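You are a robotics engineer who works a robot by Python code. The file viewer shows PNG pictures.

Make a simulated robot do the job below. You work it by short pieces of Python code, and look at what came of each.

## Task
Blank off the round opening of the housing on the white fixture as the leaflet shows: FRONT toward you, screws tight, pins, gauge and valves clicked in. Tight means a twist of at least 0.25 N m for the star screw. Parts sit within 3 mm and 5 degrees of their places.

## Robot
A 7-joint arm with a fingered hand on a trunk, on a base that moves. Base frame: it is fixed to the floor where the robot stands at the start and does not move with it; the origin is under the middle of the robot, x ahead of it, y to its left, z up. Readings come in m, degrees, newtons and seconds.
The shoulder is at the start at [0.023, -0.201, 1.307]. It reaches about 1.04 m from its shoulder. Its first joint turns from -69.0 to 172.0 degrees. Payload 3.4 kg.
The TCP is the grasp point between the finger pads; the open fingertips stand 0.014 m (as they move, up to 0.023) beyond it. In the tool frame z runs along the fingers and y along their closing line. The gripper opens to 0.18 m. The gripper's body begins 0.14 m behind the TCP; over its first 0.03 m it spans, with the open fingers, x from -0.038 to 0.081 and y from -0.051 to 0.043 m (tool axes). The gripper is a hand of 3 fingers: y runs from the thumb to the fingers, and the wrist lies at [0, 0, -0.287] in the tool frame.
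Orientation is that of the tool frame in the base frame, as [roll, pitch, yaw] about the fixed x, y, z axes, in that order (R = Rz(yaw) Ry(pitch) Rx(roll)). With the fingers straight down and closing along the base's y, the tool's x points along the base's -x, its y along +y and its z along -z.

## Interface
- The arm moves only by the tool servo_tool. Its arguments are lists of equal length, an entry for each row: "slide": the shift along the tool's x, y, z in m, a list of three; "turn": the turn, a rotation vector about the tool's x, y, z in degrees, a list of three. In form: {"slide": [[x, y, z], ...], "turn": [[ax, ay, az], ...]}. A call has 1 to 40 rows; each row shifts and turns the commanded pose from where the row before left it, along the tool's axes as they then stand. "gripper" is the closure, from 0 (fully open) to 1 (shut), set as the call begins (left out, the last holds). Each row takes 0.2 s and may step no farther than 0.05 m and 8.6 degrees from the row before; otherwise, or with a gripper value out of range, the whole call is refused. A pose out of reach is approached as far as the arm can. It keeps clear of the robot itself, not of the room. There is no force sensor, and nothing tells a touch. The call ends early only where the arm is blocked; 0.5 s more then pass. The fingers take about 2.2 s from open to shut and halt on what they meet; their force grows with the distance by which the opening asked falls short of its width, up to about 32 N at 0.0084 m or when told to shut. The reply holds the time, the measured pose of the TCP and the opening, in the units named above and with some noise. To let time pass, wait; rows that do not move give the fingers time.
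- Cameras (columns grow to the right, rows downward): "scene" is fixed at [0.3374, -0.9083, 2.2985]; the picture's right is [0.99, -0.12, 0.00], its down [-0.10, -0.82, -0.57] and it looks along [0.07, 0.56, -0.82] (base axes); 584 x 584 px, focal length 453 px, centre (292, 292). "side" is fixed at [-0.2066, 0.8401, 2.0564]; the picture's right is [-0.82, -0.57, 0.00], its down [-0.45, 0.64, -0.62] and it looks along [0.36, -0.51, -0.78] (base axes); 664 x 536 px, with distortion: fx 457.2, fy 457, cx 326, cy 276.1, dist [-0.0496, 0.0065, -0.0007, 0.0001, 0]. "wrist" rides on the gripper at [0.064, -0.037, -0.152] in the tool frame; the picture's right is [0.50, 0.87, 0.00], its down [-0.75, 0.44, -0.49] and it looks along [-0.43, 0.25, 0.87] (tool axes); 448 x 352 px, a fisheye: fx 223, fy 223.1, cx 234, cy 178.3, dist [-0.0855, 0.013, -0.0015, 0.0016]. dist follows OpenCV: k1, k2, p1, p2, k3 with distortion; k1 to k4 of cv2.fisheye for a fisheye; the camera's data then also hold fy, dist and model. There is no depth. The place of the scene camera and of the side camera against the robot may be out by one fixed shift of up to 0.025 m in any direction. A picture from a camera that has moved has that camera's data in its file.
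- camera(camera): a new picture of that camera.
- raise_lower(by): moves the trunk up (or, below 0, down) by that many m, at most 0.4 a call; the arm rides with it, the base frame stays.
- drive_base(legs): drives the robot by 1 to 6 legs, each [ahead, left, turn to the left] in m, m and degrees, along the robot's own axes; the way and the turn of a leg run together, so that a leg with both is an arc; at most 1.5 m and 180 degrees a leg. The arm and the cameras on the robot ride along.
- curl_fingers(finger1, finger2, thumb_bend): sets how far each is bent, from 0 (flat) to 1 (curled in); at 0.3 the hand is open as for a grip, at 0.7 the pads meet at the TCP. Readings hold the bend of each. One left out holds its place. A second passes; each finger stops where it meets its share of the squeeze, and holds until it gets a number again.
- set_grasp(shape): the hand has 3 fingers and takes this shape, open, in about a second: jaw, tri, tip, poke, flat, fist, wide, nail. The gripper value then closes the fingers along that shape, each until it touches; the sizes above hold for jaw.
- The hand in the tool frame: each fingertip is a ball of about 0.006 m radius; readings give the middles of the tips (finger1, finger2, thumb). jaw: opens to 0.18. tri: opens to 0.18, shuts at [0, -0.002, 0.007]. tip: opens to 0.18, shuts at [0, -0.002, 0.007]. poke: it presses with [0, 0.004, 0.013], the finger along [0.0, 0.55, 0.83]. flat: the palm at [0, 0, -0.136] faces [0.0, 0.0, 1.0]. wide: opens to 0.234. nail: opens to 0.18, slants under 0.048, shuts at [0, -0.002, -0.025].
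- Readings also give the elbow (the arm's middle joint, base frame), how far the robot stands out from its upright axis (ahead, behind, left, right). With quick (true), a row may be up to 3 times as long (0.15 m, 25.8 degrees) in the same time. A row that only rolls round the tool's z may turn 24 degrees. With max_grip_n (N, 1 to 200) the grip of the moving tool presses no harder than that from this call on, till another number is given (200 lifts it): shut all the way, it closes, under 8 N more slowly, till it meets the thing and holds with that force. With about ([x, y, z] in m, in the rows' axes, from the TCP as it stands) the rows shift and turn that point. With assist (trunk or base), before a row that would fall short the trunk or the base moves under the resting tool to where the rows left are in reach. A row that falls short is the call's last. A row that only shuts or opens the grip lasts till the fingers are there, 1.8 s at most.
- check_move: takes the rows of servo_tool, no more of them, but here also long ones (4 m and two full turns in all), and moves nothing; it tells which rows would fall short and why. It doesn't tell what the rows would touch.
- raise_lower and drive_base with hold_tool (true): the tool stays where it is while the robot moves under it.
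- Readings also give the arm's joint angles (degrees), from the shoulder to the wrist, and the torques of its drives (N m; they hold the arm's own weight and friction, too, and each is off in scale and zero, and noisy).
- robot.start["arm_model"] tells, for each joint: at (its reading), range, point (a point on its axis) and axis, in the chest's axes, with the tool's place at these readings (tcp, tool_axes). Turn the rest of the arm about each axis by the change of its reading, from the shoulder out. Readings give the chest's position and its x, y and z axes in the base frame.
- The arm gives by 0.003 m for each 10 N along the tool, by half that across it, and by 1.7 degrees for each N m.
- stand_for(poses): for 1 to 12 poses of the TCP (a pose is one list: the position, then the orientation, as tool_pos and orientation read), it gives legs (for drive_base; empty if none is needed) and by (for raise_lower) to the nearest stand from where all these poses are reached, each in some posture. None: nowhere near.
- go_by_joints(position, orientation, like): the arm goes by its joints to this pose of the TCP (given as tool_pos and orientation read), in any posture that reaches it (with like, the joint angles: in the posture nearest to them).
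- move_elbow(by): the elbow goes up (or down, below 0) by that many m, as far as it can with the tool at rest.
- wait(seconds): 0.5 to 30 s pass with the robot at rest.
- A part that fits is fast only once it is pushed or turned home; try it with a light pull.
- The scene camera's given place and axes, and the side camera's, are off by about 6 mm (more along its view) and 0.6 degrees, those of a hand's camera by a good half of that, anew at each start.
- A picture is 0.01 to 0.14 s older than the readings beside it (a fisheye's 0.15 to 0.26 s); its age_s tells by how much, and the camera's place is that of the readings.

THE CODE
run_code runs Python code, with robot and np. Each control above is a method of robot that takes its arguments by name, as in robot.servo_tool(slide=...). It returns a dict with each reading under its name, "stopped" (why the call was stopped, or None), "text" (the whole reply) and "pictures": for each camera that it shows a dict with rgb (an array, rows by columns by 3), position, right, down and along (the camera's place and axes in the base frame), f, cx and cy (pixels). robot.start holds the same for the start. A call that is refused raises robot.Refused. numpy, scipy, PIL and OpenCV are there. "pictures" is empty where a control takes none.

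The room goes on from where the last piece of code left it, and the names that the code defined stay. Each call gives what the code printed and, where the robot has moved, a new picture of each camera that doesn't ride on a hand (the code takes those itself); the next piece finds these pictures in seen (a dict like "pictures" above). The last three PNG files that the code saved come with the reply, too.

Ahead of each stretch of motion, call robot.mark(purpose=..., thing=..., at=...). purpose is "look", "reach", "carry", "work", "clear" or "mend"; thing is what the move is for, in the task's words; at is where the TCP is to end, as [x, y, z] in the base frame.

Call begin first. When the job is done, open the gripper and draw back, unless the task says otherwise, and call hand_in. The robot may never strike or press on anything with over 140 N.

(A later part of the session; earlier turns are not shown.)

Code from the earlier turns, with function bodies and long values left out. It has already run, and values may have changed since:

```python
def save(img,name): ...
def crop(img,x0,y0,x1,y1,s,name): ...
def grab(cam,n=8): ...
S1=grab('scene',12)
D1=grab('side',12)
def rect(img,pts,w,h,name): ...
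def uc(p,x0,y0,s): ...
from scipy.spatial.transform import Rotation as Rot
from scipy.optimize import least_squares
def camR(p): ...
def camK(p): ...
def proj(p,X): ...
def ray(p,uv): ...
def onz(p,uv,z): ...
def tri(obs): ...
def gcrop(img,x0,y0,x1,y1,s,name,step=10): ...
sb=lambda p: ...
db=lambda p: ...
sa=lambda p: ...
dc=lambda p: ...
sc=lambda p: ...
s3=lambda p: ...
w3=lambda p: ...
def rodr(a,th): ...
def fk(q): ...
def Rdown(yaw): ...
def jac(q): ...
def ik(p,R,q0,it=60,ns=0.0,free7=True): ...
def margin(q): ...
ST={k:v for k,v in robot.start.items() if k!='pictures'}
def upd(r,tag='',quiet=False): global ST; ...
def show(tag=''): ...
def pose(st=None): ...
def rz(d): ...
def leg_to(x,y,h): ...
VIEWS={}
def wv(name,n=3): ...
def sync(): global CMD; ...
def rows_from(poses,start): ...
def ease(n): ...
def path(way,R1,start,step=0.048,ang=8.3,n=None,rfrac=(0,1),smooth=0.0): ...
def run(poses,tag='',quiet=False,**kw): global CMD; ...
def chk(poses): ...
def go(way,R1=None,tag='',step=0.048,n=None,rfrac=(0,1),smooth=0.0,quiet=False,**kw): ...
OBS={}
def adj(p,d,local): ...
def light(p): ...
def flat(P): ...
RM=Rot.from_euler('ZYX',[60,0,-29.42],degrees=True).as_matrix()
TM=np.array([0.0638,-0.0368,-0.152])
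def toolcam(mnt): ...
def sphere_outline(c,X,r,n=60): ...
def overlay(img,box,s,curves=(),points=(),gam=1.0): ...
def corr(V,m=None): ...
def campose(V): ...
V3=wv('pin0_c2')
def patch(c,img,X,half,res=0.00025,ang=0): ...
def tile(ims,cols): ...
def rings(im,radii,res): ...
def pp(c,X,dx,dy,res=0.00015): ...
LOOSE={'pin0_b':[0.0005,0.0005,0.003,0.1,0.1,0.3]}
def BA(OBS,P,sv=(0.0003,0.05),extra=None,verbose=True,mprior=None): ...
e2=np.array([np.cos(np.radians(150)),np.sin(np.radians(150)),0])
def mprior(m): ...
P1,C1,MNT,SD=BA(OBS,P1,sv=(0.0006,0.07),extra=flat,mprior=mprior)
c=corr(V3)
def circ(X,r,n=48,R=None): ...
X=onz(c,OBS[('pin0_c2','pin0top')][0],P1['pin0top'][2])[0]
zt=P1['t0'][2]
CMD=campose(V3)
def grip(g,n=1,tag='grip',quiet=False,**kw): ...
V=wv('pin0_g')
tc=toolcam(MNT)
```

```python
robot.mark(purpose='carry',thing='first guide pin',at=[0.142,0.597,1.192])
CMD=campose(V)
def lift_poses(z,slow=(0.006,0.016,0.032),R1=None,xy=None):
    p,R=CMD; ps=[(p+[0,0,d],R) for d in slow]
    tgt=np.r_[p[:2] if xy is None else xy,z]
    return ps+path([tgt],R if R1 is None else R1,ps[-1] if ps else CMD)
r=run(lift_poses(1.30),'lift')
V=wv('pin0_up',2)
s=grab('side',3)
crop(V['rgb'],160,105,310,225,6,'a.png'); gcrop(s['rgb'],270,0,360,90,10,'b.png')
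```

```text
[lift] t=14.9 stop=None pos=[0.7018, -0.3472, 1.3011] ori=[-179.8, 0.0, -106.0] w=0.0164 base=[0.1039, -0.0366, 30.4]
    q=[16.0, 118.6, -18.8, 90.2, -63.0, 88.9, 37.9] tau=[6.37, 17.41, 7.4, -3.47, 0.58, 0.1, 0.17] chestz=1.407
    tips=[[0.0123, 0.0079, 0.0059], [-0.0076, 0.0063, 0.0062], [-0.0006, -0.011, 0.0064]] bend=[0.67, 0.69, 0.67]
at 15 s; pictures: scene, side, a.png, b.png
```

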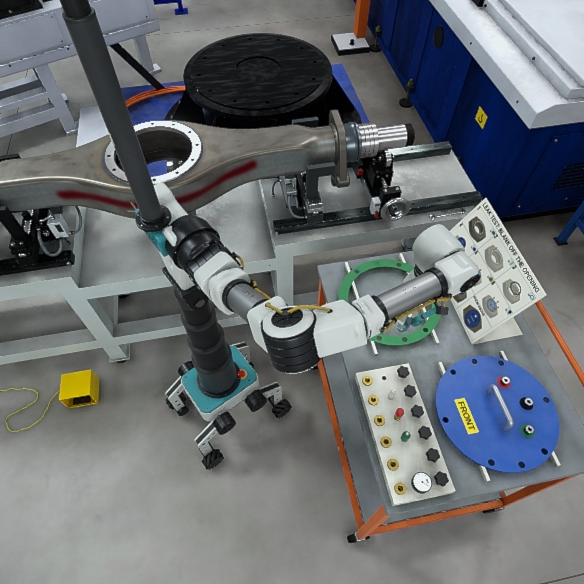

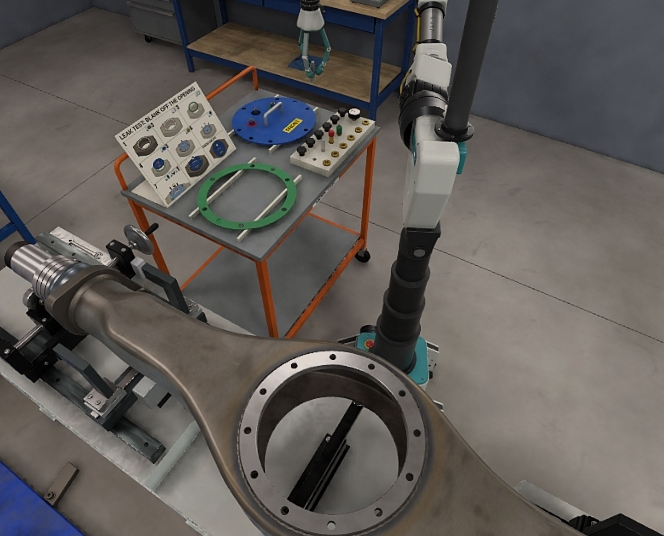

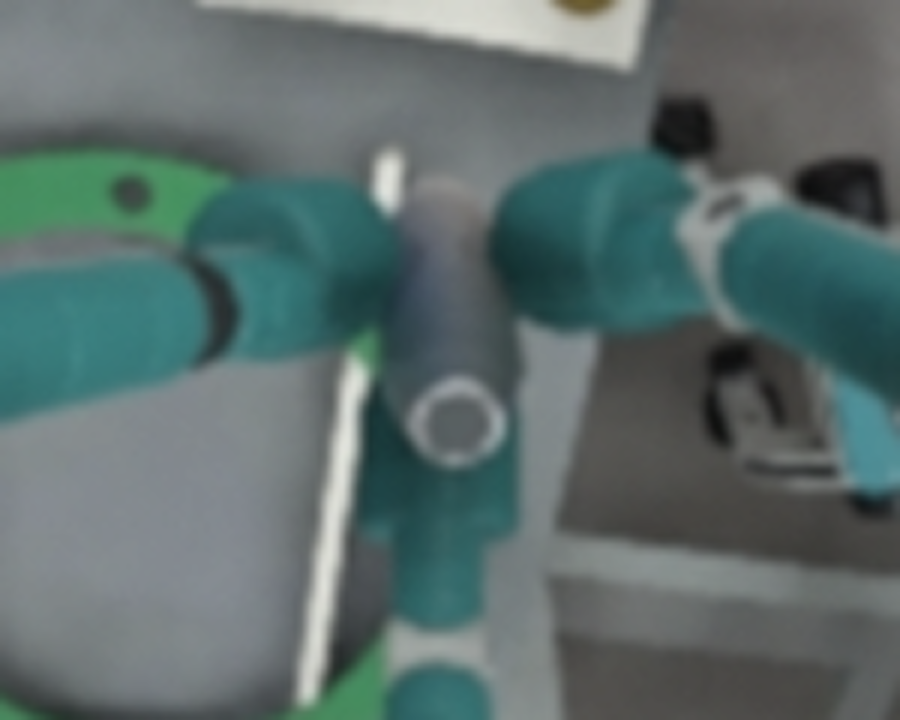

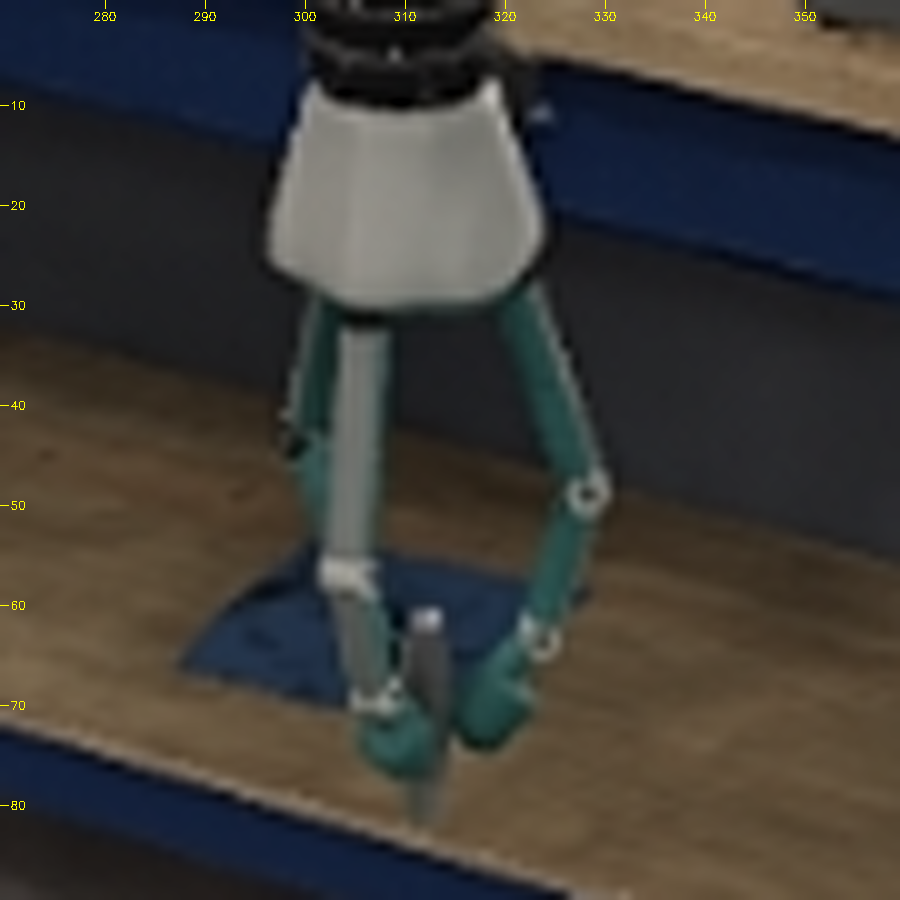

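```python
def rel():
    x,y,h=ST['robot x, y, heading']; return (rz(-h)@(np.array(ST['tool_pos'])-[x,y,0]))[:2]
def stand(T,C=(0.09,-0.05),rl=None):
    rl=rel() if rl is None else np.array(rl); T=np.array(T[:2]); d=T-np.array(C)
    h=np.degrees(np.arctan2(d[1],d[0])-np.arctan2(rl[1],rl[0])); c=T-(rz(h)@np.r_[rl,0])[:2]
    return c[0],c[1],h
print(rel(),stand(P1['f0']))
L=leg_to(*stand(P1['f0'])); print(L)
r=upd(robot.drive_base(legs=[L]),'drive')
V=wv('f0_a'); c=corr(V)
save(overlay(V['rgb'],(0,0,448,352),3,points=[proj(c,X)[0] for k,X in P1.items() if k[0]=='f']),'a.png')
```

```text
[ 0.3585 -0.5705] (np.float64(0.08804699101988854), np.float64(-0.07413128141319392), np.float64(143.22417837604593))
[-0.045331958950158575, 0.016241028975105147, 112.8241783760459]
[drive] t=20.0 stop=None pos=[0.1276, 0.5988, 1.3011] ori=[-179.7, 0.3, 7.4] w=0.016 base=[0.0852, -0.0774, 143.9]
    q=[16.2, 118.5, -19.0, 90.2, -63.1, 88.7, 37.9] tau=[7.06, 16.85, 7.11, -3.45, 0.52, 0.05, 0.21] chestz=1.4068
    tips=[[0.0113, 0.0068, 0.0064], [-0.0063, 0.0058, 0.0063], [-0.0006, -0.011, 0.0064]] bend=[0.67, 0.69, 0.67]
at 20 s; pictures: scene, side, a.png
```

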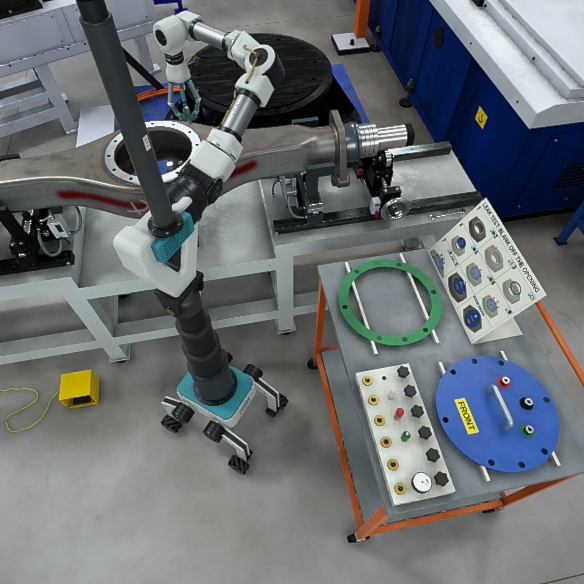

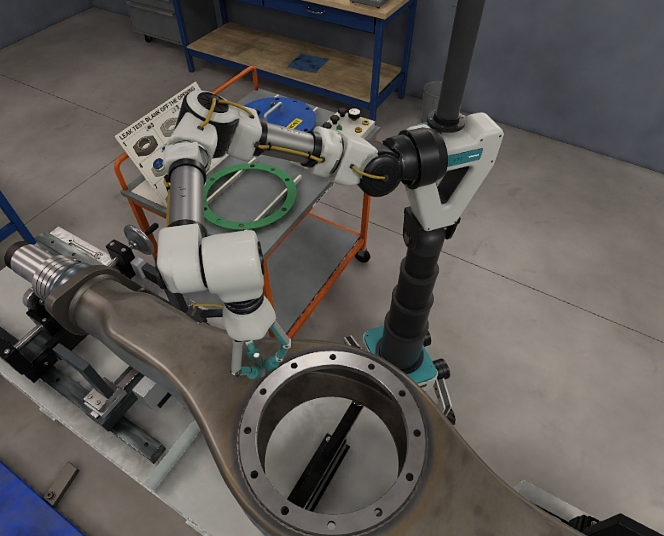

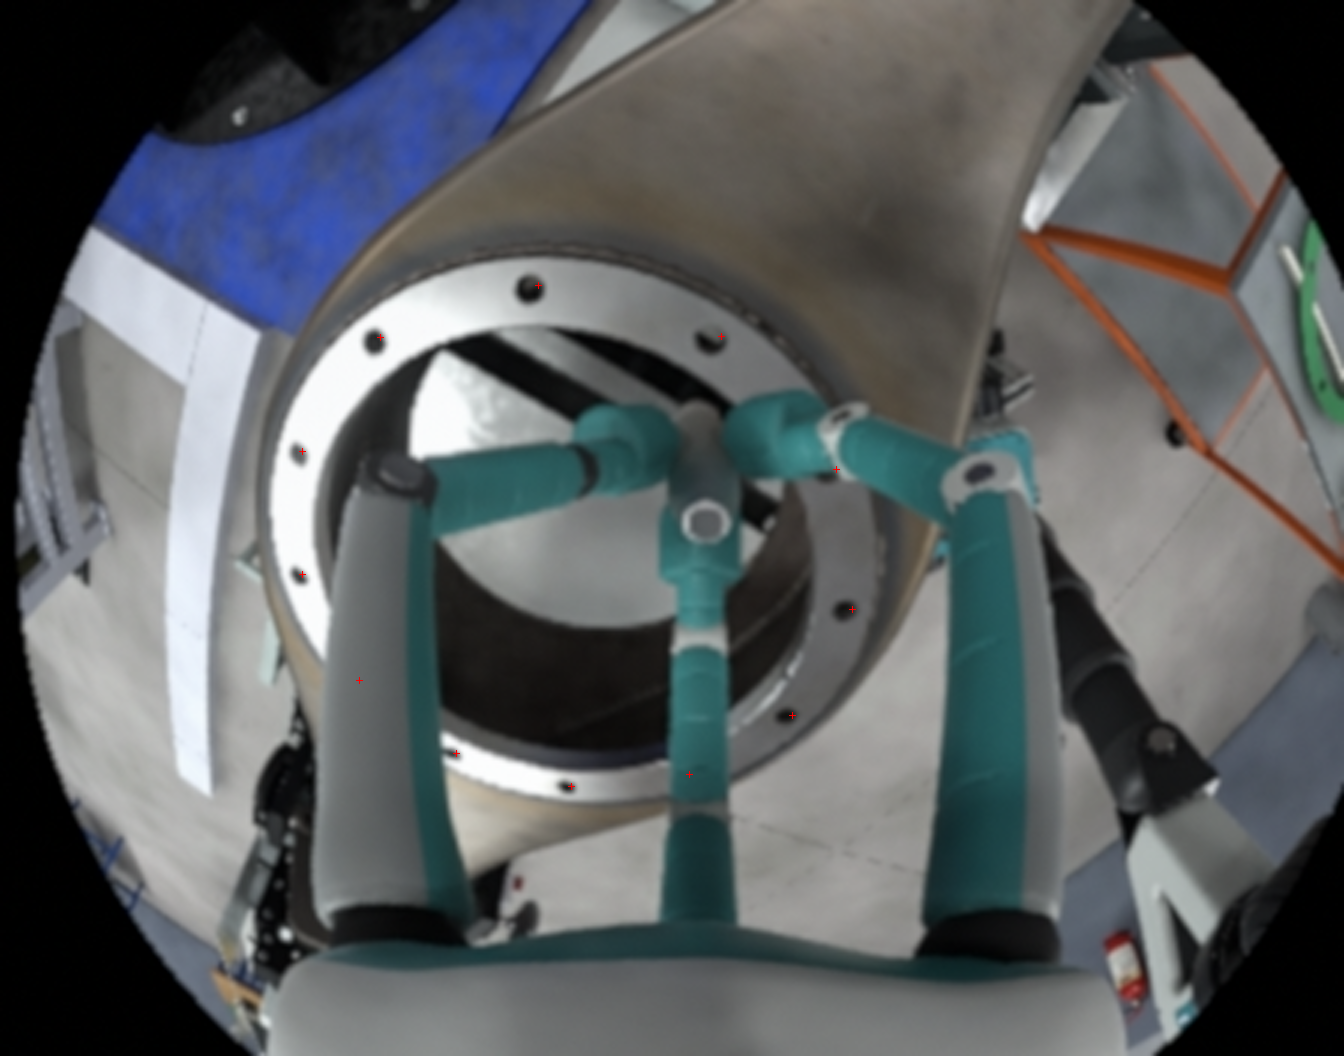

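```python
def blob(c,img,X,rad,res=0.0003,dark=True,it=2,half=None):
    # centre of a round hole of known radius, by edges in a rectified patch
    X=np.array(X,float); g=img.mean(2).astype(np.float32) if img.ndim==3 else img.astype(np.float32)
    for _ in range(it):
        pt=patch(c,g,X,half or rad*2.0,res); n=pt.shape[0]//2; yy,xx=np.mgrid[-n:n+1,-n:n+1]*res; rr=np.hypot(xx,yy)
        bg=np.median(pt[(rr>rad*1.35)&(rr<rad*1.9)]); d=(bg-pt) if dark else (pt-bg)
        pk=np.percentile(d[rr<rad*1.3],85); w=np.clip((d/pk-0.25)/0.3,0,1)*(rr<rad*1.9)
        X=X+[(w*xx).sum()/w.sum(),-(w*yy).sum()/w.sum(),0]
    return X,np.sqrt(w.sum()*res*res/np.pi)
ims=[]
for k in ['f0','f1','f2','f3','f4','f6','f7','f9','f10']:
    X,rad=blob(c,V['f32'],P1[k]+[0,0.003,0],0.007,it=4); print(k,X-P1[k],rad); ims.append(rings(patch(c,V['f32'],X,0.02,0.0002),[0.0065],0.0002))
    OBS[('f0_a',k)]=(proj(c,X)[0],0.3 if k!='f0' else 0.6)
save(tile(ims,5),'a.png')
save(tile([overlay(VIEWS[n]['rgb'],(195,120,275,205),5) for n in('pin0_g','pin0_up','f0_a')],3),'b.png')
Sx=grab('side',6); gcrop(Sx['rgb'],220,325,300,405,12,'c.png')
```

```text
f0 [-0.0057  0.0021  0.    ] 0.0062794294
f1 [-0.0039  0.0023  0.    ] 0.0071132528
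f2 [-0.004   0.0022  0.    ] 0.0068760887
f3 [-0.0038  0.0021  0.    ] 0.0069304635
f4 [-0.0036  0.0021  0.    ] 0.006947817
f6 [-0.0116  0.0199  0.    ] 0.00792851
f7 [-0.0032  0.0016  0.    ] 0.006863832
f9 [-0.0026  0.0027  0.    ] 0.0071393154
f10 [-0.0033  0.0029  0.    ] 0.0071788924
at 20 s; pictures: a.png, b.png, c.png
```

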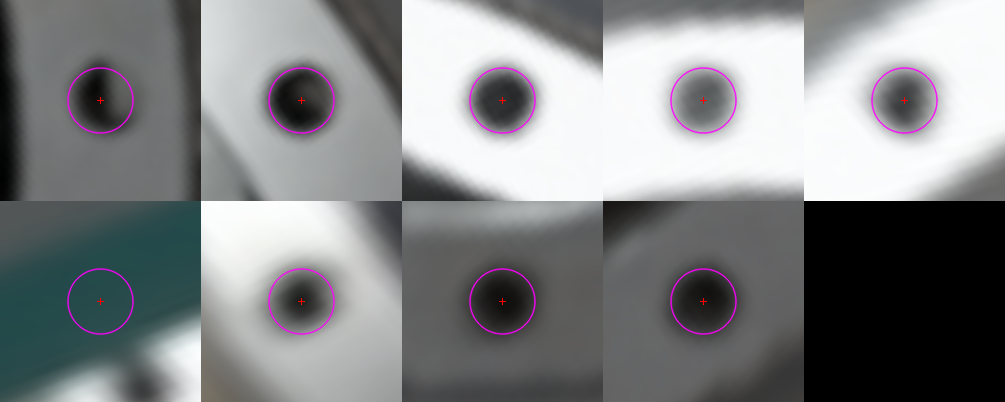

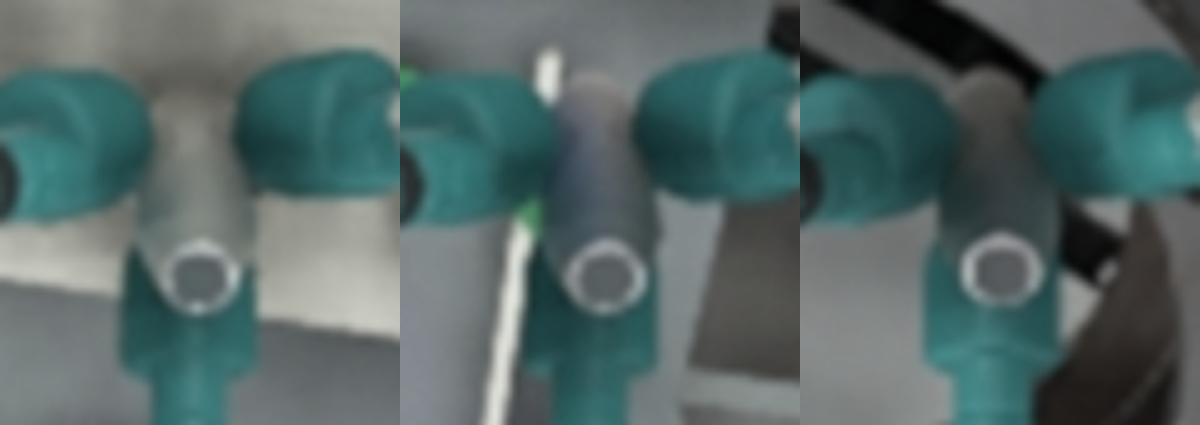

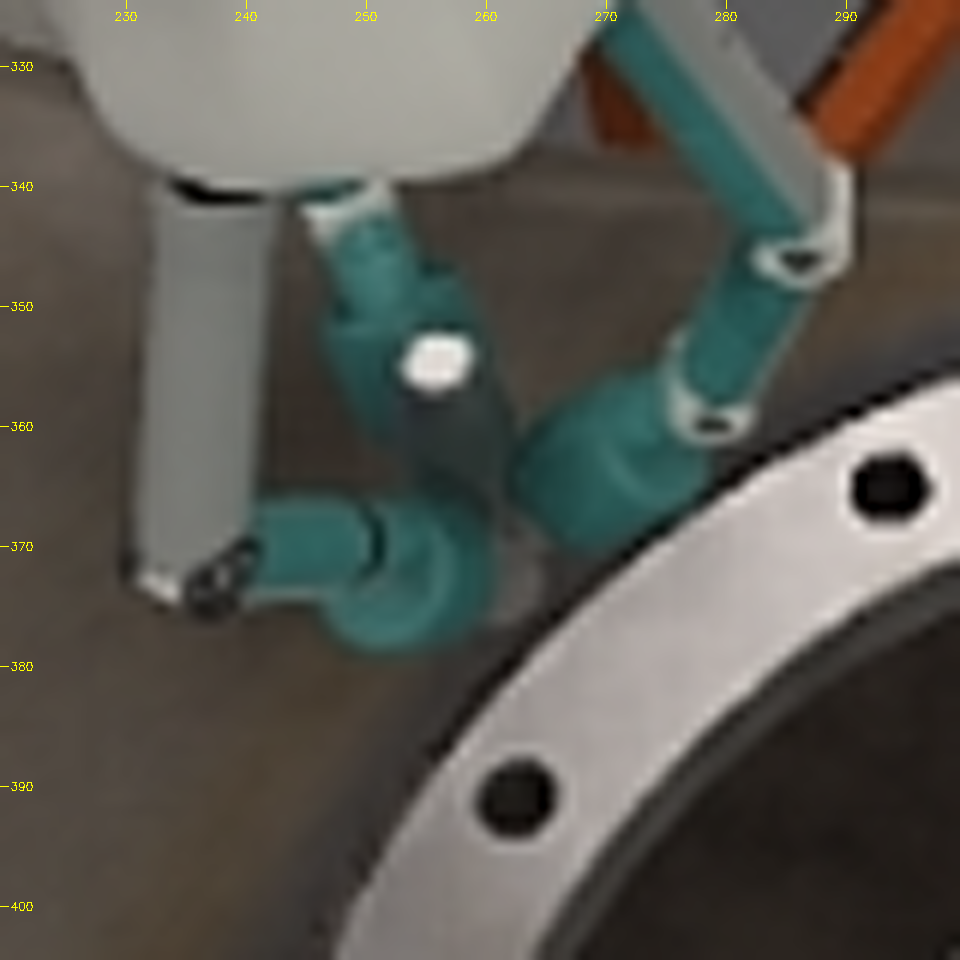

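```python
del OBS[('f0_a','f6')]
OBS[('f0_a','f0')]=(proj(c,P1['f0']+[-0.0042,0.0022,0])[0],0.6)
# refine side-camera flange holes
cs=C1['side']
for i in range(12):
    if i in(4,5): continue
    k='f%d'%i; X,rad=blob(cs,D1['f32'],P1[k],0.007,it=3); u=proj(cs,X)[0]; OBS[('side',k)]=(u,0.2)
def circres(P,keys,angs,s=0.0002):
    X=np.array([P[k][:2] for k in keys]); z=X[:,0]+1j*X[:,1]; e=np.exp(1j*np.radians(angs))
    A=np.c_[np.ones(len(e)),e]; sol=np.linalg.lstsq(A,z,rcond=None)[0]; r=z-A@sol
    return np.r_[r.real,r.imag]/s,sol
FK_=['f%d'%i for i in range(12)]; FA=np.arange(12)*30; GA=np.array([180,120,90,60,0,-60,-90,-120])
def struct(P):
    a,sa_=circres(P,FK_,FA); b,sb_=circres(P,['g%d'%i for i in range(8)],GA); c_,sc_=circres(P,['p%d'%i for i in range(8)],GA)
    return np.r_[flat(P),a,b,c_,(abs(sa_[1])-abs(sb_[1]))/0.0001,(abs(sa_[1])-abs(sc_[1]))/0.0001]
def summary(P):
    for n,ks,an in (('flange',FK_,FA),('gasket',['g%d'%i for i in range(8)],GA),('plate',['p%d'%i for i in range(8)],GA)):
        s=circres(P,ks,an)[1]; print(n,round(s[0].real,4),round(s[0].imag,4),round(P[ks[0]][2],4),'R',round(abs(s[1]),4),'ang',round(np.degrees(np.angle(s[1])),2))
P1,C1,MNT,SD=BA(OBS,P1,sv=(0.0006,0.07),extra=struct,mprior=mprior); summary(P1); print(P1['f0'],P1['f6'],SD['f0'],P1['t0'],P1['pin0top'])
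Sy=grab('scene',6); gcrop(Sy['rgb'],160,75,215,135,16,'a.png',5)
gcrop(V['rgb'],205,120,265,195,14,'b.png',5)
```

```text
scene [ 0.0054  0.0083 -0.0016] [-0.4392  0.2739  0.2581]
side [-0.0019  0.0151 -0.0012] [ 0.1234 -0.1944  0.039 ]
mount [ 0.0003  0.0028 -0.0048] [0.0567 0.5247 0.1418] sd [0.0004 0.0008 0.0023] [0.1024 0.0948 0.1086]
f0_a rms 0.11 [] (array([ 0.14, -0.06,  0.05]), array([-0.02, -0.01, -0.02]))
pin0_a rms 0.23 [] (array([-0.41,  0.21,  0.32]), array([0.  , 0.02, 0.02]))
pin0_b rms 0.22 [] (array([-0.15,  0.39, -0.79]), array([0.01, 0.06, 0.02]))
pin0_c2 rms 0.21 [] (array([ 0.24, -0.86, -0.6 ]), array([-0.04, -0.01,  0.04]))
start rms 0.39 [] (array([ 0.22, -0.01,  0.22]), array([-0.  , -0.04, -0.  ]))
scene rms 0.18 [] 
side rms 0.19 [] 
flange -0.0293 0.5872 1.159 R 0.1682 ang 4.23
gasket 0.7939 -0.0435 0.9157 R 0.1682 ang 4.28
plate 1.0276 -0.4873 0.9175 R 0.1682 ang 4.22
[0.1385 0.5996 1.159 ] [-0.1971  0.5747  1.159 ] [0.0011 0.001  0.0022] [ 0.6129 -0.3178  0.9268] [ 0.701  -0.3467  0.9837]
at 20 s; pictures: a.png, b.png
```

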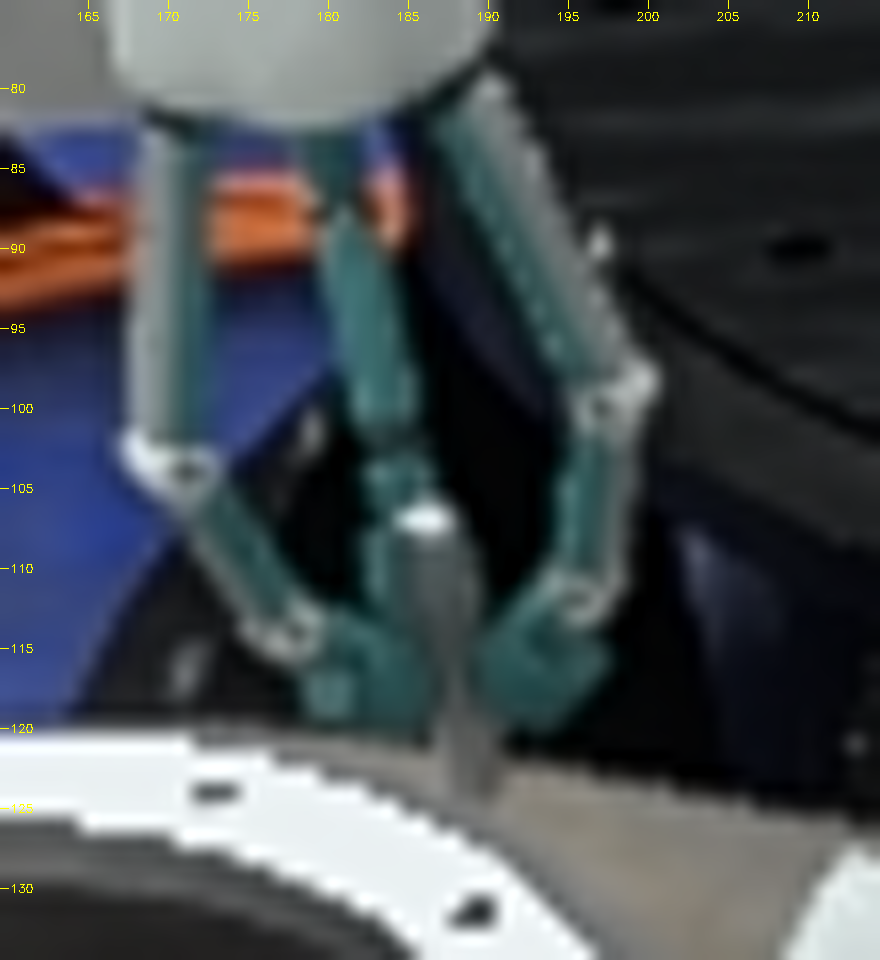

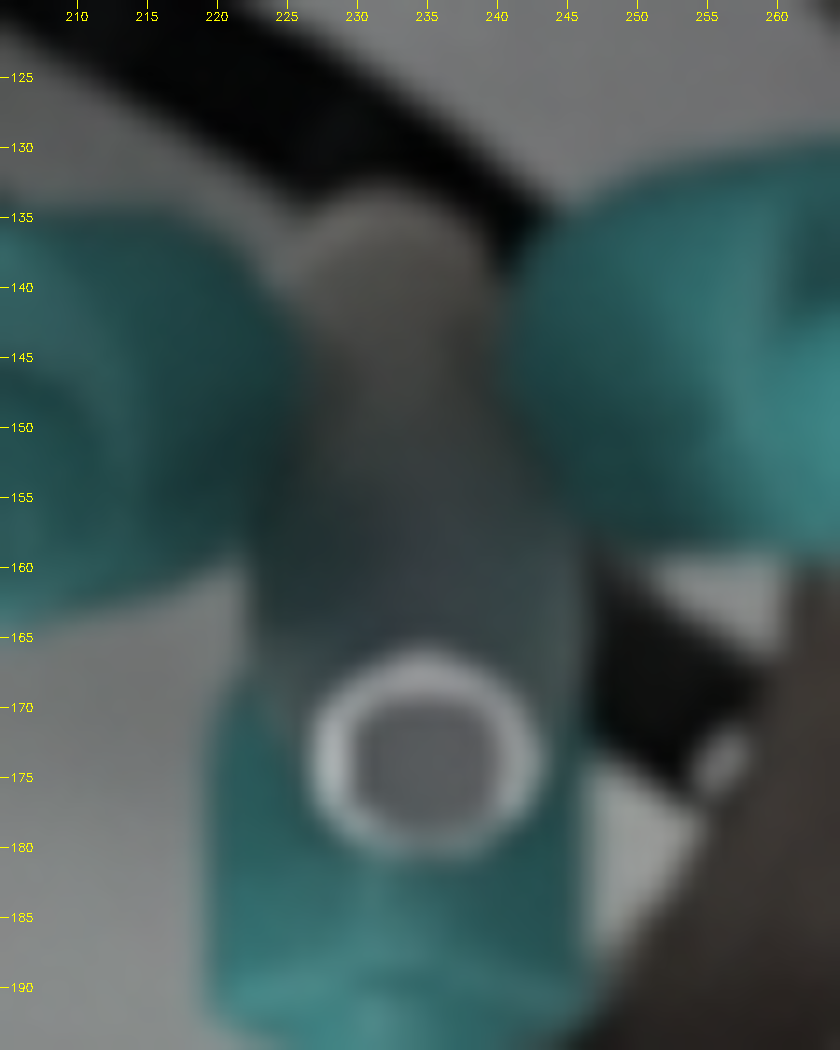

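```python
cw=C1['f0_a']; cs=C1['side']; cn=C1['scene']
p,R=campose(V)
T,e=tri([(cw,(234.9,173.7)),(cs,(255.8,354.6)),(cn,(186.0,106.9))]); print('top',T,e,R.T@(T-p))
B,e=tri([(cw,(232,140.3)),(cs,(261.3,373.3)),(cn,(189.2,123.6))]); print('bot',B,e,R.T@(B-p))
def pinmodel(cam,T,ax,prof):
    Rr=Rot.align_vectors([ax],[[0,0,1]])[0].as_matrix()
    return [proj(cam,circ(T+ax*d,r,R=Rr)) for d,r in prof]
ax=(B-T)/np.linalg.norm(B-T); print(ax,R.T@ax)
prof=[(0,0.005),(0.012,0.008),(0.056,0.008),(0.072,0.006)]
save(tile([overlay(V['rgb'],(205,120,265,195),10,pinmodel(cw,T,ax,prof),gam=0.7),overlay(Sx['rgb'],(240,342,280,392),15,pinmodel(cs,T,ax,prof),gam=0.6),overlay(Sy['rgb'],(175,100,200,132),23,pinmodel(cn,T,ax,prof),gam=0.8)],3),'a.png')
```

```text
top [0.1308 0.5987 1.3225] [0.0007 0.0002 0.0009] [ 0.0019  0.0012 -0.0233]
bot [0.1285 0.5997 1.2525] [0.0009 0.0005 0.0006] [0.0002 0.0002 0.0467]
[-0.0324  0.0148 -0.9994] [-0.0253 -0.0135  0.9996]
at 20 s; pictures: a.png
```

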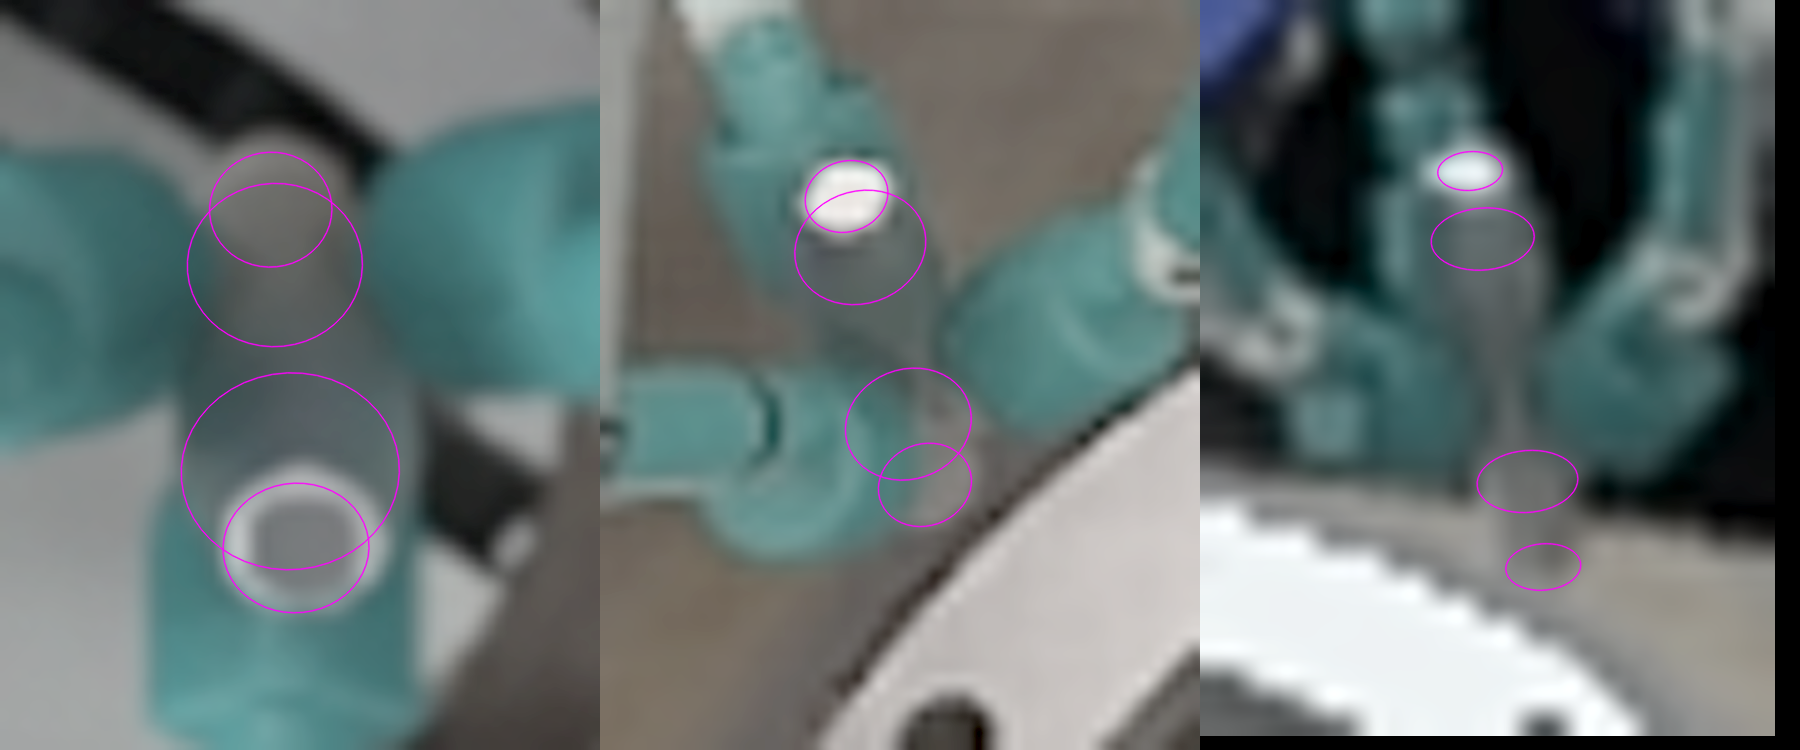

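```python
def aim(tipT,axT,target,yaw):
    Rf=Rot.align_vectors([[0,0,1]],[np.array(axT)/np.linalg.norm(axT)])[0].as_matrix()
    R=Rdown(yaw)@Rf; return np.array(target)-R@np.array(tipT),R
def yaw_of(R): return np.degrees(np.arctan2(R[1,0],R[0,0]))
def look(name,n=3,w=0.5):
    global CMD
    if w: upd(robot.wait(seconds=w),'wait',True)
    V=wv(name,n); CMD=campose(V); return V
tipT=np.array([0.0004,0.0,0.049]); axT=np.array([-0.022,-0.015,1])
CMD=campose(V)
p,R=aim(tipT,axT,P1['f0']+[0,0,0.012],7.4)
r=go(p,R,'over f0',step=0.035)
V=look('f0_b'); c=corr(V); print(CMD[0],Rot.from_matrix(CMD[1]).as_euler('xyz',degrees=True),'wanted',p,Rot.from_matrix(R).as_euler('xyz',degrees=True)); show()
save(overlay(V['rgb'],(0,0,448,352),3,[proj(c,circ(P1[k],0.007)) for k in FK_]),'a.png')
Sx=grab('side',6); Sy=grab('scene',6)
T=CMD[0]+CMD[1]@[0.0019,0.0012,-0.0233]; ax=CMD[1]@axT; prof=[(0,0.005),(0.012,0.008),(0.056,0.008),(0.0725,0.0065)]
save(tile([overlay(V['rgb'],(205,115,265,190),10,pinmodel(c,T,ax,prof),gam=0.7),overlay(Sx['rgb'],(240,360,280,410),15,pinmodel(cs,T,ax,prof),gam=0.6),overlay(Sy['rgb'],(183,120,208,152),23,pinmodel(cn,T,ax,prof),gam=0.8)],3),'b.png')
```

```text
[over f0] t=21.3 stop=None pos=[0.1364, 0.5987, 1.2214] ori=[179.1, -1.3, 7.4] w=0.0166 base=[0.0852, -0.0774, 143.8]
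    q=[16.7, 114.5, -26.2, 93.6, -67.6, 82.5, 39.4] tau=[6.9, 17.76, 7.08, -2.35, 0.4, 0.05, 0.26] chestz=1.4076
    tips=[[0.0124, 0.0077, 0.0054], [-0.0075, 0.0061, 0.0062], [-0.0006, -0.011, 0.0064]] bend=[0.67, 0.69, 0.66]
[0.1392 0.5992 1.2207] [179.0293  -1.1821   7.4072] wanted [0.1369 0.6001 1.22  ] [179.1406  -1.2602   7.4095]
[] t=21.8 stop=None pos=[0.1359, 0.5987, 1.2215] ori=[179.1, -1.3, 7.4] w=0.0166 base=[0.0852, -0.0774, 143.8]
    q=[16.7, 114.5, -26.2, 93.6, -67.6, 82.5, 39.5] tau=[6.05, 17.28, 7.68, -2.56, 0.45, 0.14, 0.25] chestz=1.4076
    tips=[[0.0124, 0.0077, 0.0054], [-0.0075, 0.0061, 0.0062], [-0.0006, -0.011, 0.0064]] bend=[0.67, 0.69, 0.66]
at 22 s; pictures: scene, side, a.png, b.png
```

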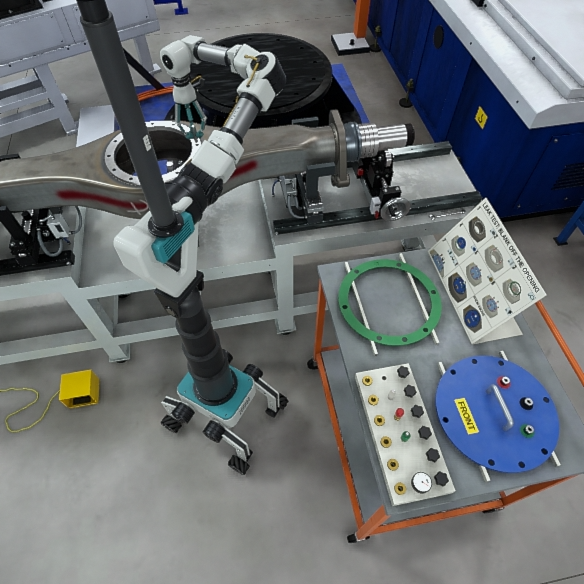

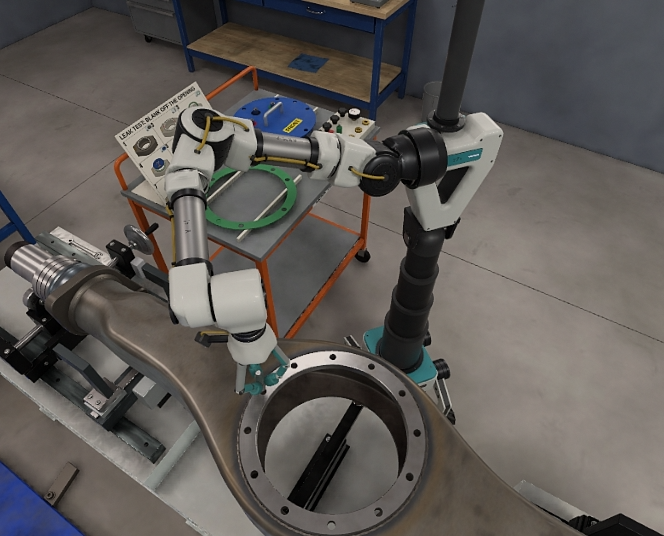

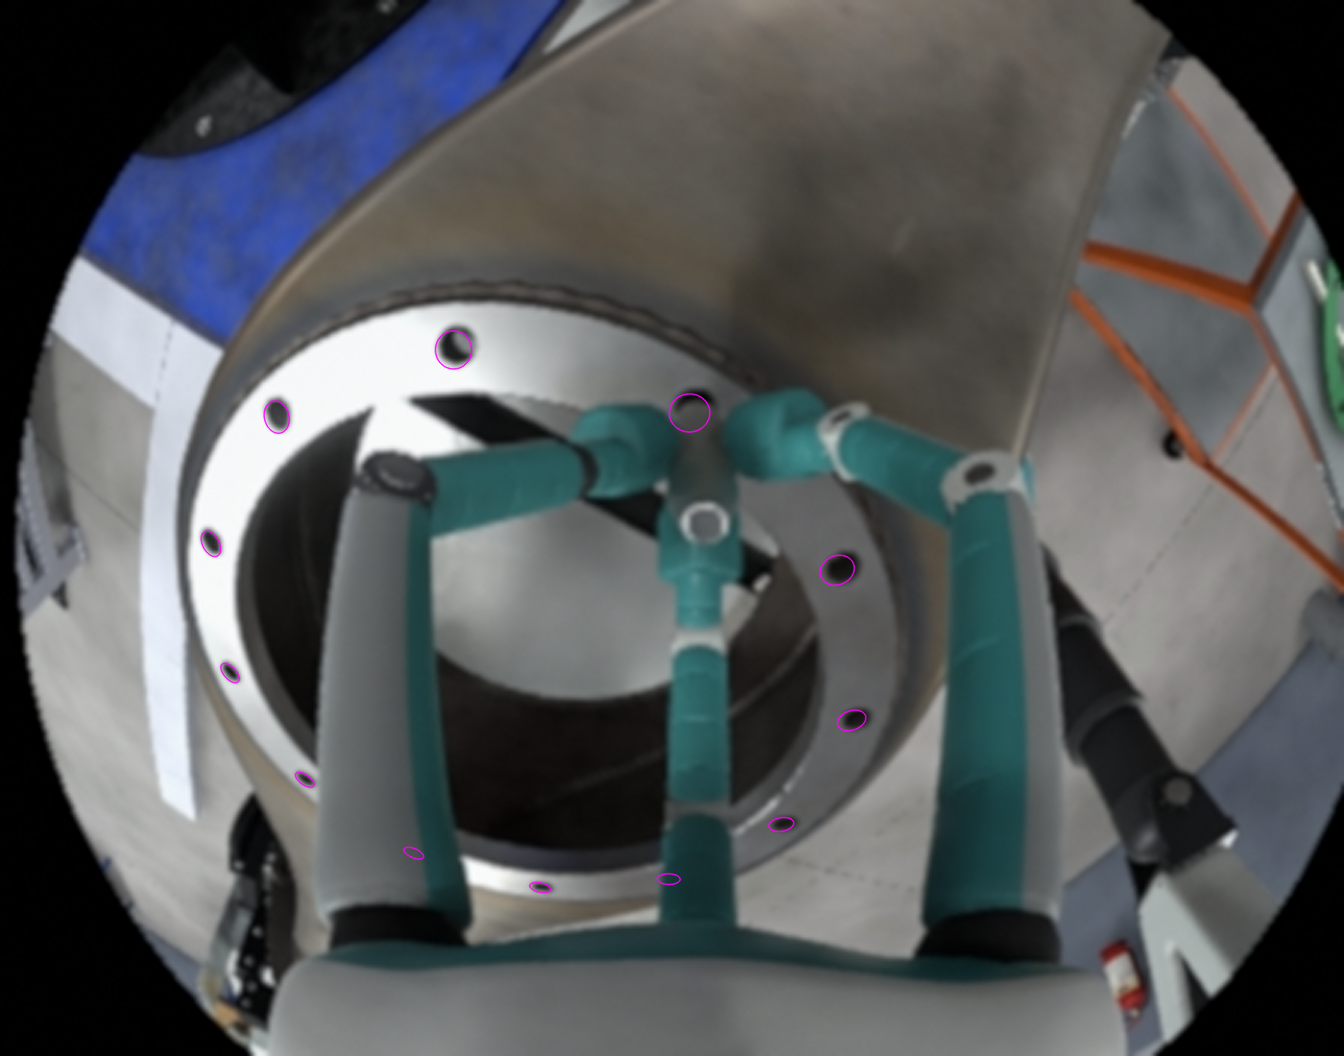

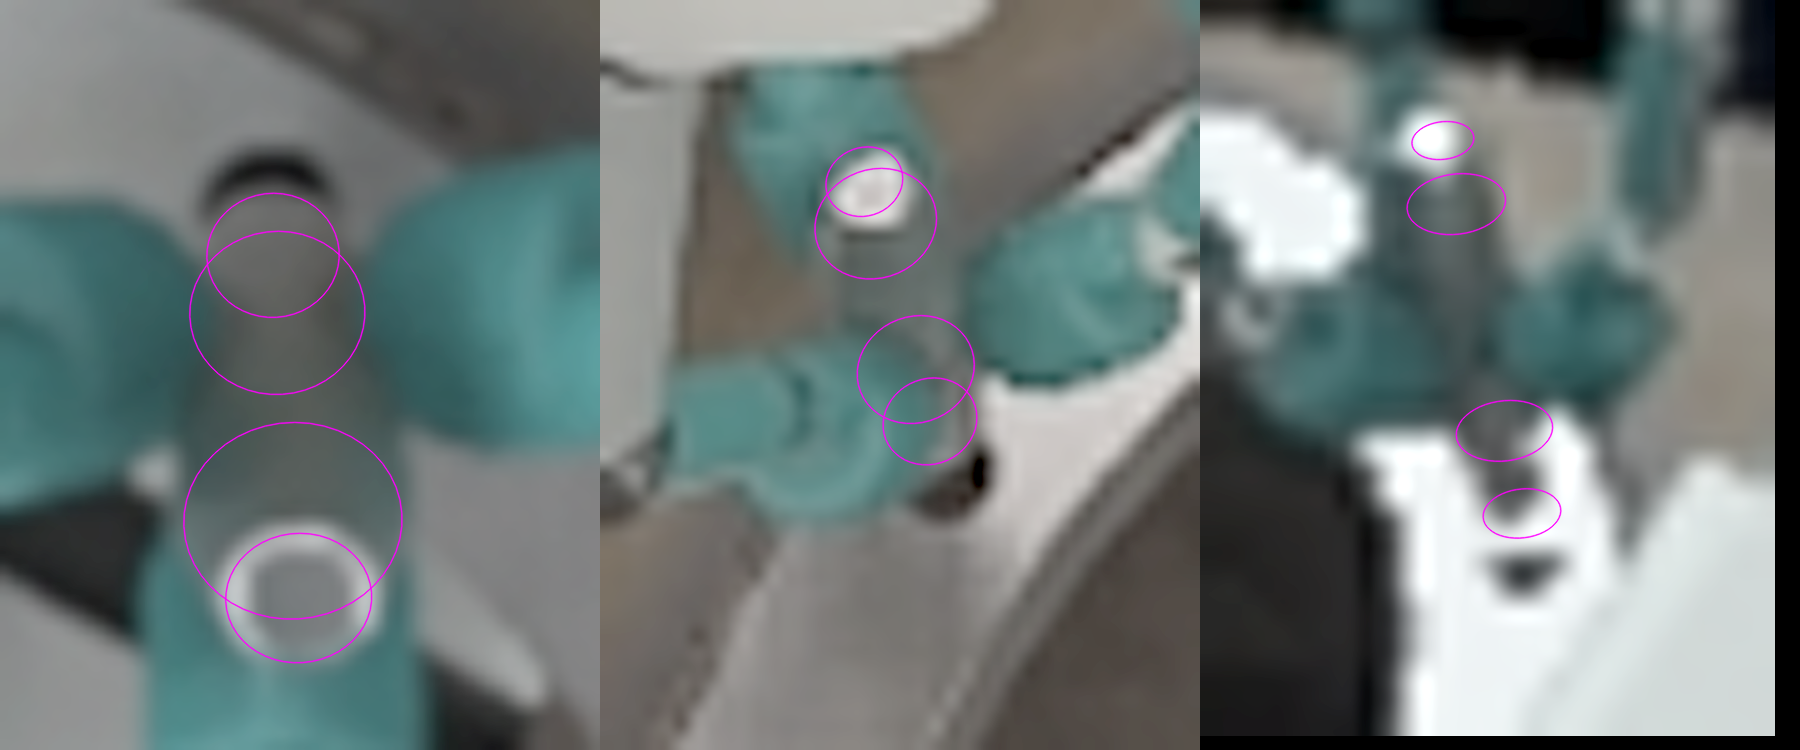

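```python
def locate(V,obs,P=None,sp=0.0015,sr=0.12,verbose=True):
    # obs: list of (X,uv,sigma); returns refined camera and tool pose
    b=light(V); X=np.array([o[0] for o in obs]); U=np.array([o[1] for o in obs]); S=np.array([o[2] for o in obs])
    p0,R0=campose(V)
    def mk(x):
        R=Rot.from_rotvec(x[3:]).as_matrix()@R0; p=p0+x[:3]
        q=dict(b); q['position']=p+R@TM; q['right'],q['down'],q['along']=(R@RM).T
        return adj(q,MNT,True),p,R
    def res(x): return np.r_[x[:3]/sp,x[3:]/np.radians(sr),((proj(mk(x)[0],X)-U)/S[:,None]).ravel()]
    s=least_squares(res,np.zeros(6),loss='soft_l1',f_scale=1.5,x_scale=0.001)
    c,p,R=mk(s.x); e=np.linalg.norm(proj(c,X)-U,axis=1)
    sd=np.sqrt(np.diag(np.linalg.inv(s.jac.T@s.jac)))
    if verbose: print('locate: d',(s.x[:3]*1000).round(2),np.degrees(s.x[3:]).round(2),'sd',(sd[:3]*1000).round(2),'err',e.round(2),'-> tool',p,Rot.from_matrix(R).as_euler('xyz',degrees=True).round(2))
    return c,(p,R)
def holes(V,c,keys,P,rad=0.007,it=4,tag=None):
    obs=[]
    for k in keys:
        X,r_=blob(c,V['f32'],P[k],rad,it=it); obs.append((P[k],proj(c,X)[0],0.3))
        if tag: OBS[(tag,k)]=(proj(c,X)[0],0.3)
    return obs
obs=holes(V,c,['f1','f2','f3','f4','f5','f7','f9','f10','f11'],P1,tag='f0_b')
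c,TP=locate(V,obs)
P1,C1,MNT,SD=BA(OBS,P1,sv=(0.001,0.1),extra=struct,mprior=mprior); summary(P1)
c,TP=locate(V,[(P1[k],OBS[('f0_b',k)][0],0.3) for v,k in OBS if v=='f0_b'])
print('tip-hole',TP[0]+TP[1]@tipT-P1['f0'])
cs=C1['side']; cn=C1['scene']
T=TP[0]+TP[1]@[0.0019,0.0012,-0.0233]; ax=TP[1]@axT
save(tile([overlay(V['rgb'],(205,115,265,190),10,pinmodel(c,T,ax,prof)+[(proj(c,circ(P1['f0'],0.007)),(0,255,0))],gam=0.7),overlay(Sx['rgb'],(240,360,280,410),15,pinmodel(cs,T,ax,prof)+[(proj(cs,circ(P1['f0'],0.007)),(0,255,0))],gam=0.6),overlay(Sy['rgb'],(183,120,208,152),23,pinmodel(cn,T,ax,prof)+[(proj(cn,circ(P1['f0'],0.007)),(0,255,0))],gam=0.8)],3),'b.png')
```

```text
locate: d [-2.57  0.53 -0.85] [ 0.01  0.03 -0.06] sd [0.24 0.3  0.39] err [0.14 0.1  0.13 0.07 0.76 0.11 0.18 0.07 0.1 ] -> tool [0.1366 0.5998 1.2198] [179.05  -1.15   7.35]
scene [ 0.0063  0.0088 -0.0026] [-0.4475  0.2915  0.2478]
side [-0.0004  0.0144 -0.0018] [ 0.129  -0.1687  0.0327]
mount [ 0.0004  0.003  -0.0038] [0.076  0.4816 0.1517] sd [0.0004 0.0008 0.0024] [0.0976 0.0953 0.1194]
f0_a rms 0.11 [] (array([ 1.29, -0.28,  0.39]), array([-0.06, -0.05, -0.02]))
f0_b rms 0.17 [] (array([-1.02,  0.15, -0.45]), array([ 0.  ,  0.03, -0.05]))
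pin0_a rms 0.22 [] (array([-0.65,  0.29,  0.5 ]), array([-0.02,  0.01,  0.03]))
pin0_b rms 0.21 [] (array([-0.12,  0.2 , -0.81]), array([-0.01,  0.06,  0.03]))
pin0_c2 rms 0.19 [] (array([ 0.61, -1.39, -0.77]), array([-0.03, -0.02,  0.06]))
start rms 0.38 [] (array([0.31, 0.09, 0.41]), array([-0.  , -0.05,  0.01]))
scene rms 0.18 [] 
side rms 0.18 [] 
flange -0.0283 0.5866 1.1587 R 0.1681 ang 4.23
gasket 0.7943 -0.0437 0.9151 R 0.1681 ang 4.27
plate 1.0278 -0.4873 0.9169 R 0.1681 ang 4.22
locate: d [-1.2   0.22 -0.46] [-0.    0.03 -0.05] sd [0.23 0.3  0.39] err [0.1  0.09 0.12 0.07 0.68 0.09 0.18 0.05 0.08] -> tool [0.138  0.5995 1.2202] [179.03  -1.15   7.36]
tip-hole [ 0.0001 -0.0002  0.0125]
at 22 s; pictures: b.png
```

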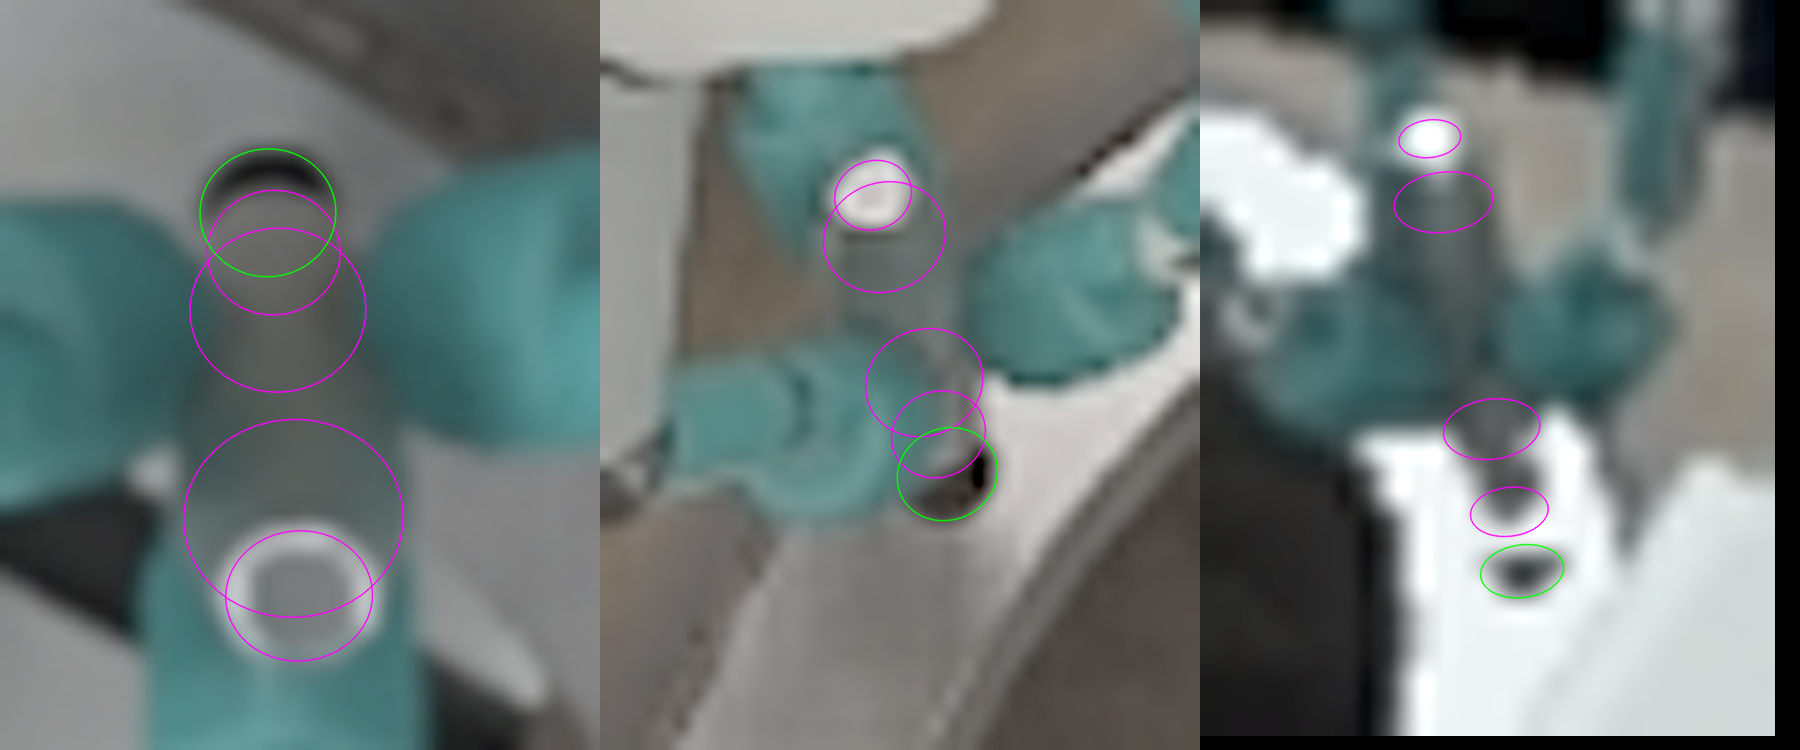

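```python
TSIG=np.array([0.6,0.6,0.5,0.5,0.1,0.08,0.04])
def force(ref,st=None):
    st=st or ST; q=np.array(st['joint angles']); _,_,J=jac(q); Rc=np.array(st['chest axes']).T
    dt=np.array(st['joint torques'])-np.array(ref['joint torques'])
    A=np.vstack([-J.T/TSIG[:,None],np.diag([0,0,0,1/0.15,1/0.15,1/1.0])[3:]]); b=np.r_[dt/TSIG,0,0,0]
    w=np.linalg.lstsq(A,b,rcond=None)[0]
    return np.r_[Rc@w[:3],Rc@w[3:]].round(2)
robot.mark(purpose='work',thing='first guide pin',at=[0.138,0.5995,1.188])
CMD=TP; REF=dict(ST)
r=go(CMD[0]+[0,0,-0.018],None,'enter',step=0.007); print('cmd',CMD[0],'F',force(REF))
V=wv('tmp',2); save(overlay(V['rgb'],(195,115,275,195),8,gam=0.7),'a.png')
```

```text
[enter] t=23.1 stop=None pos=[0.1389, 0.5948, 1.2041] ori=[178.7, -1.1, 7.4] w=0.0169 base=[0.0852, -0.0775, 143.8]
    q=[16.7, 113.5, -27.9, 94.1, -68.3, 81.1, 39.6] tau=[6.91, 18.7, 8.1, -5.53, -1.15, -1.46, 0.16] chestz=1.4079
    tips=[[0.0107, 0.0082, 0.0052], [-0.0095, 0.004, 0.0061], [0.0006, -0.0119, 0.0059]] bend=[0.68, 0.69, 0.67]
cmd [0.138  0.5995 1.2022] F [ 0.03 -8.03  0.45  0.01 -0.02 -0.09]
at 23 s; pictures: scene, side, a.png
```

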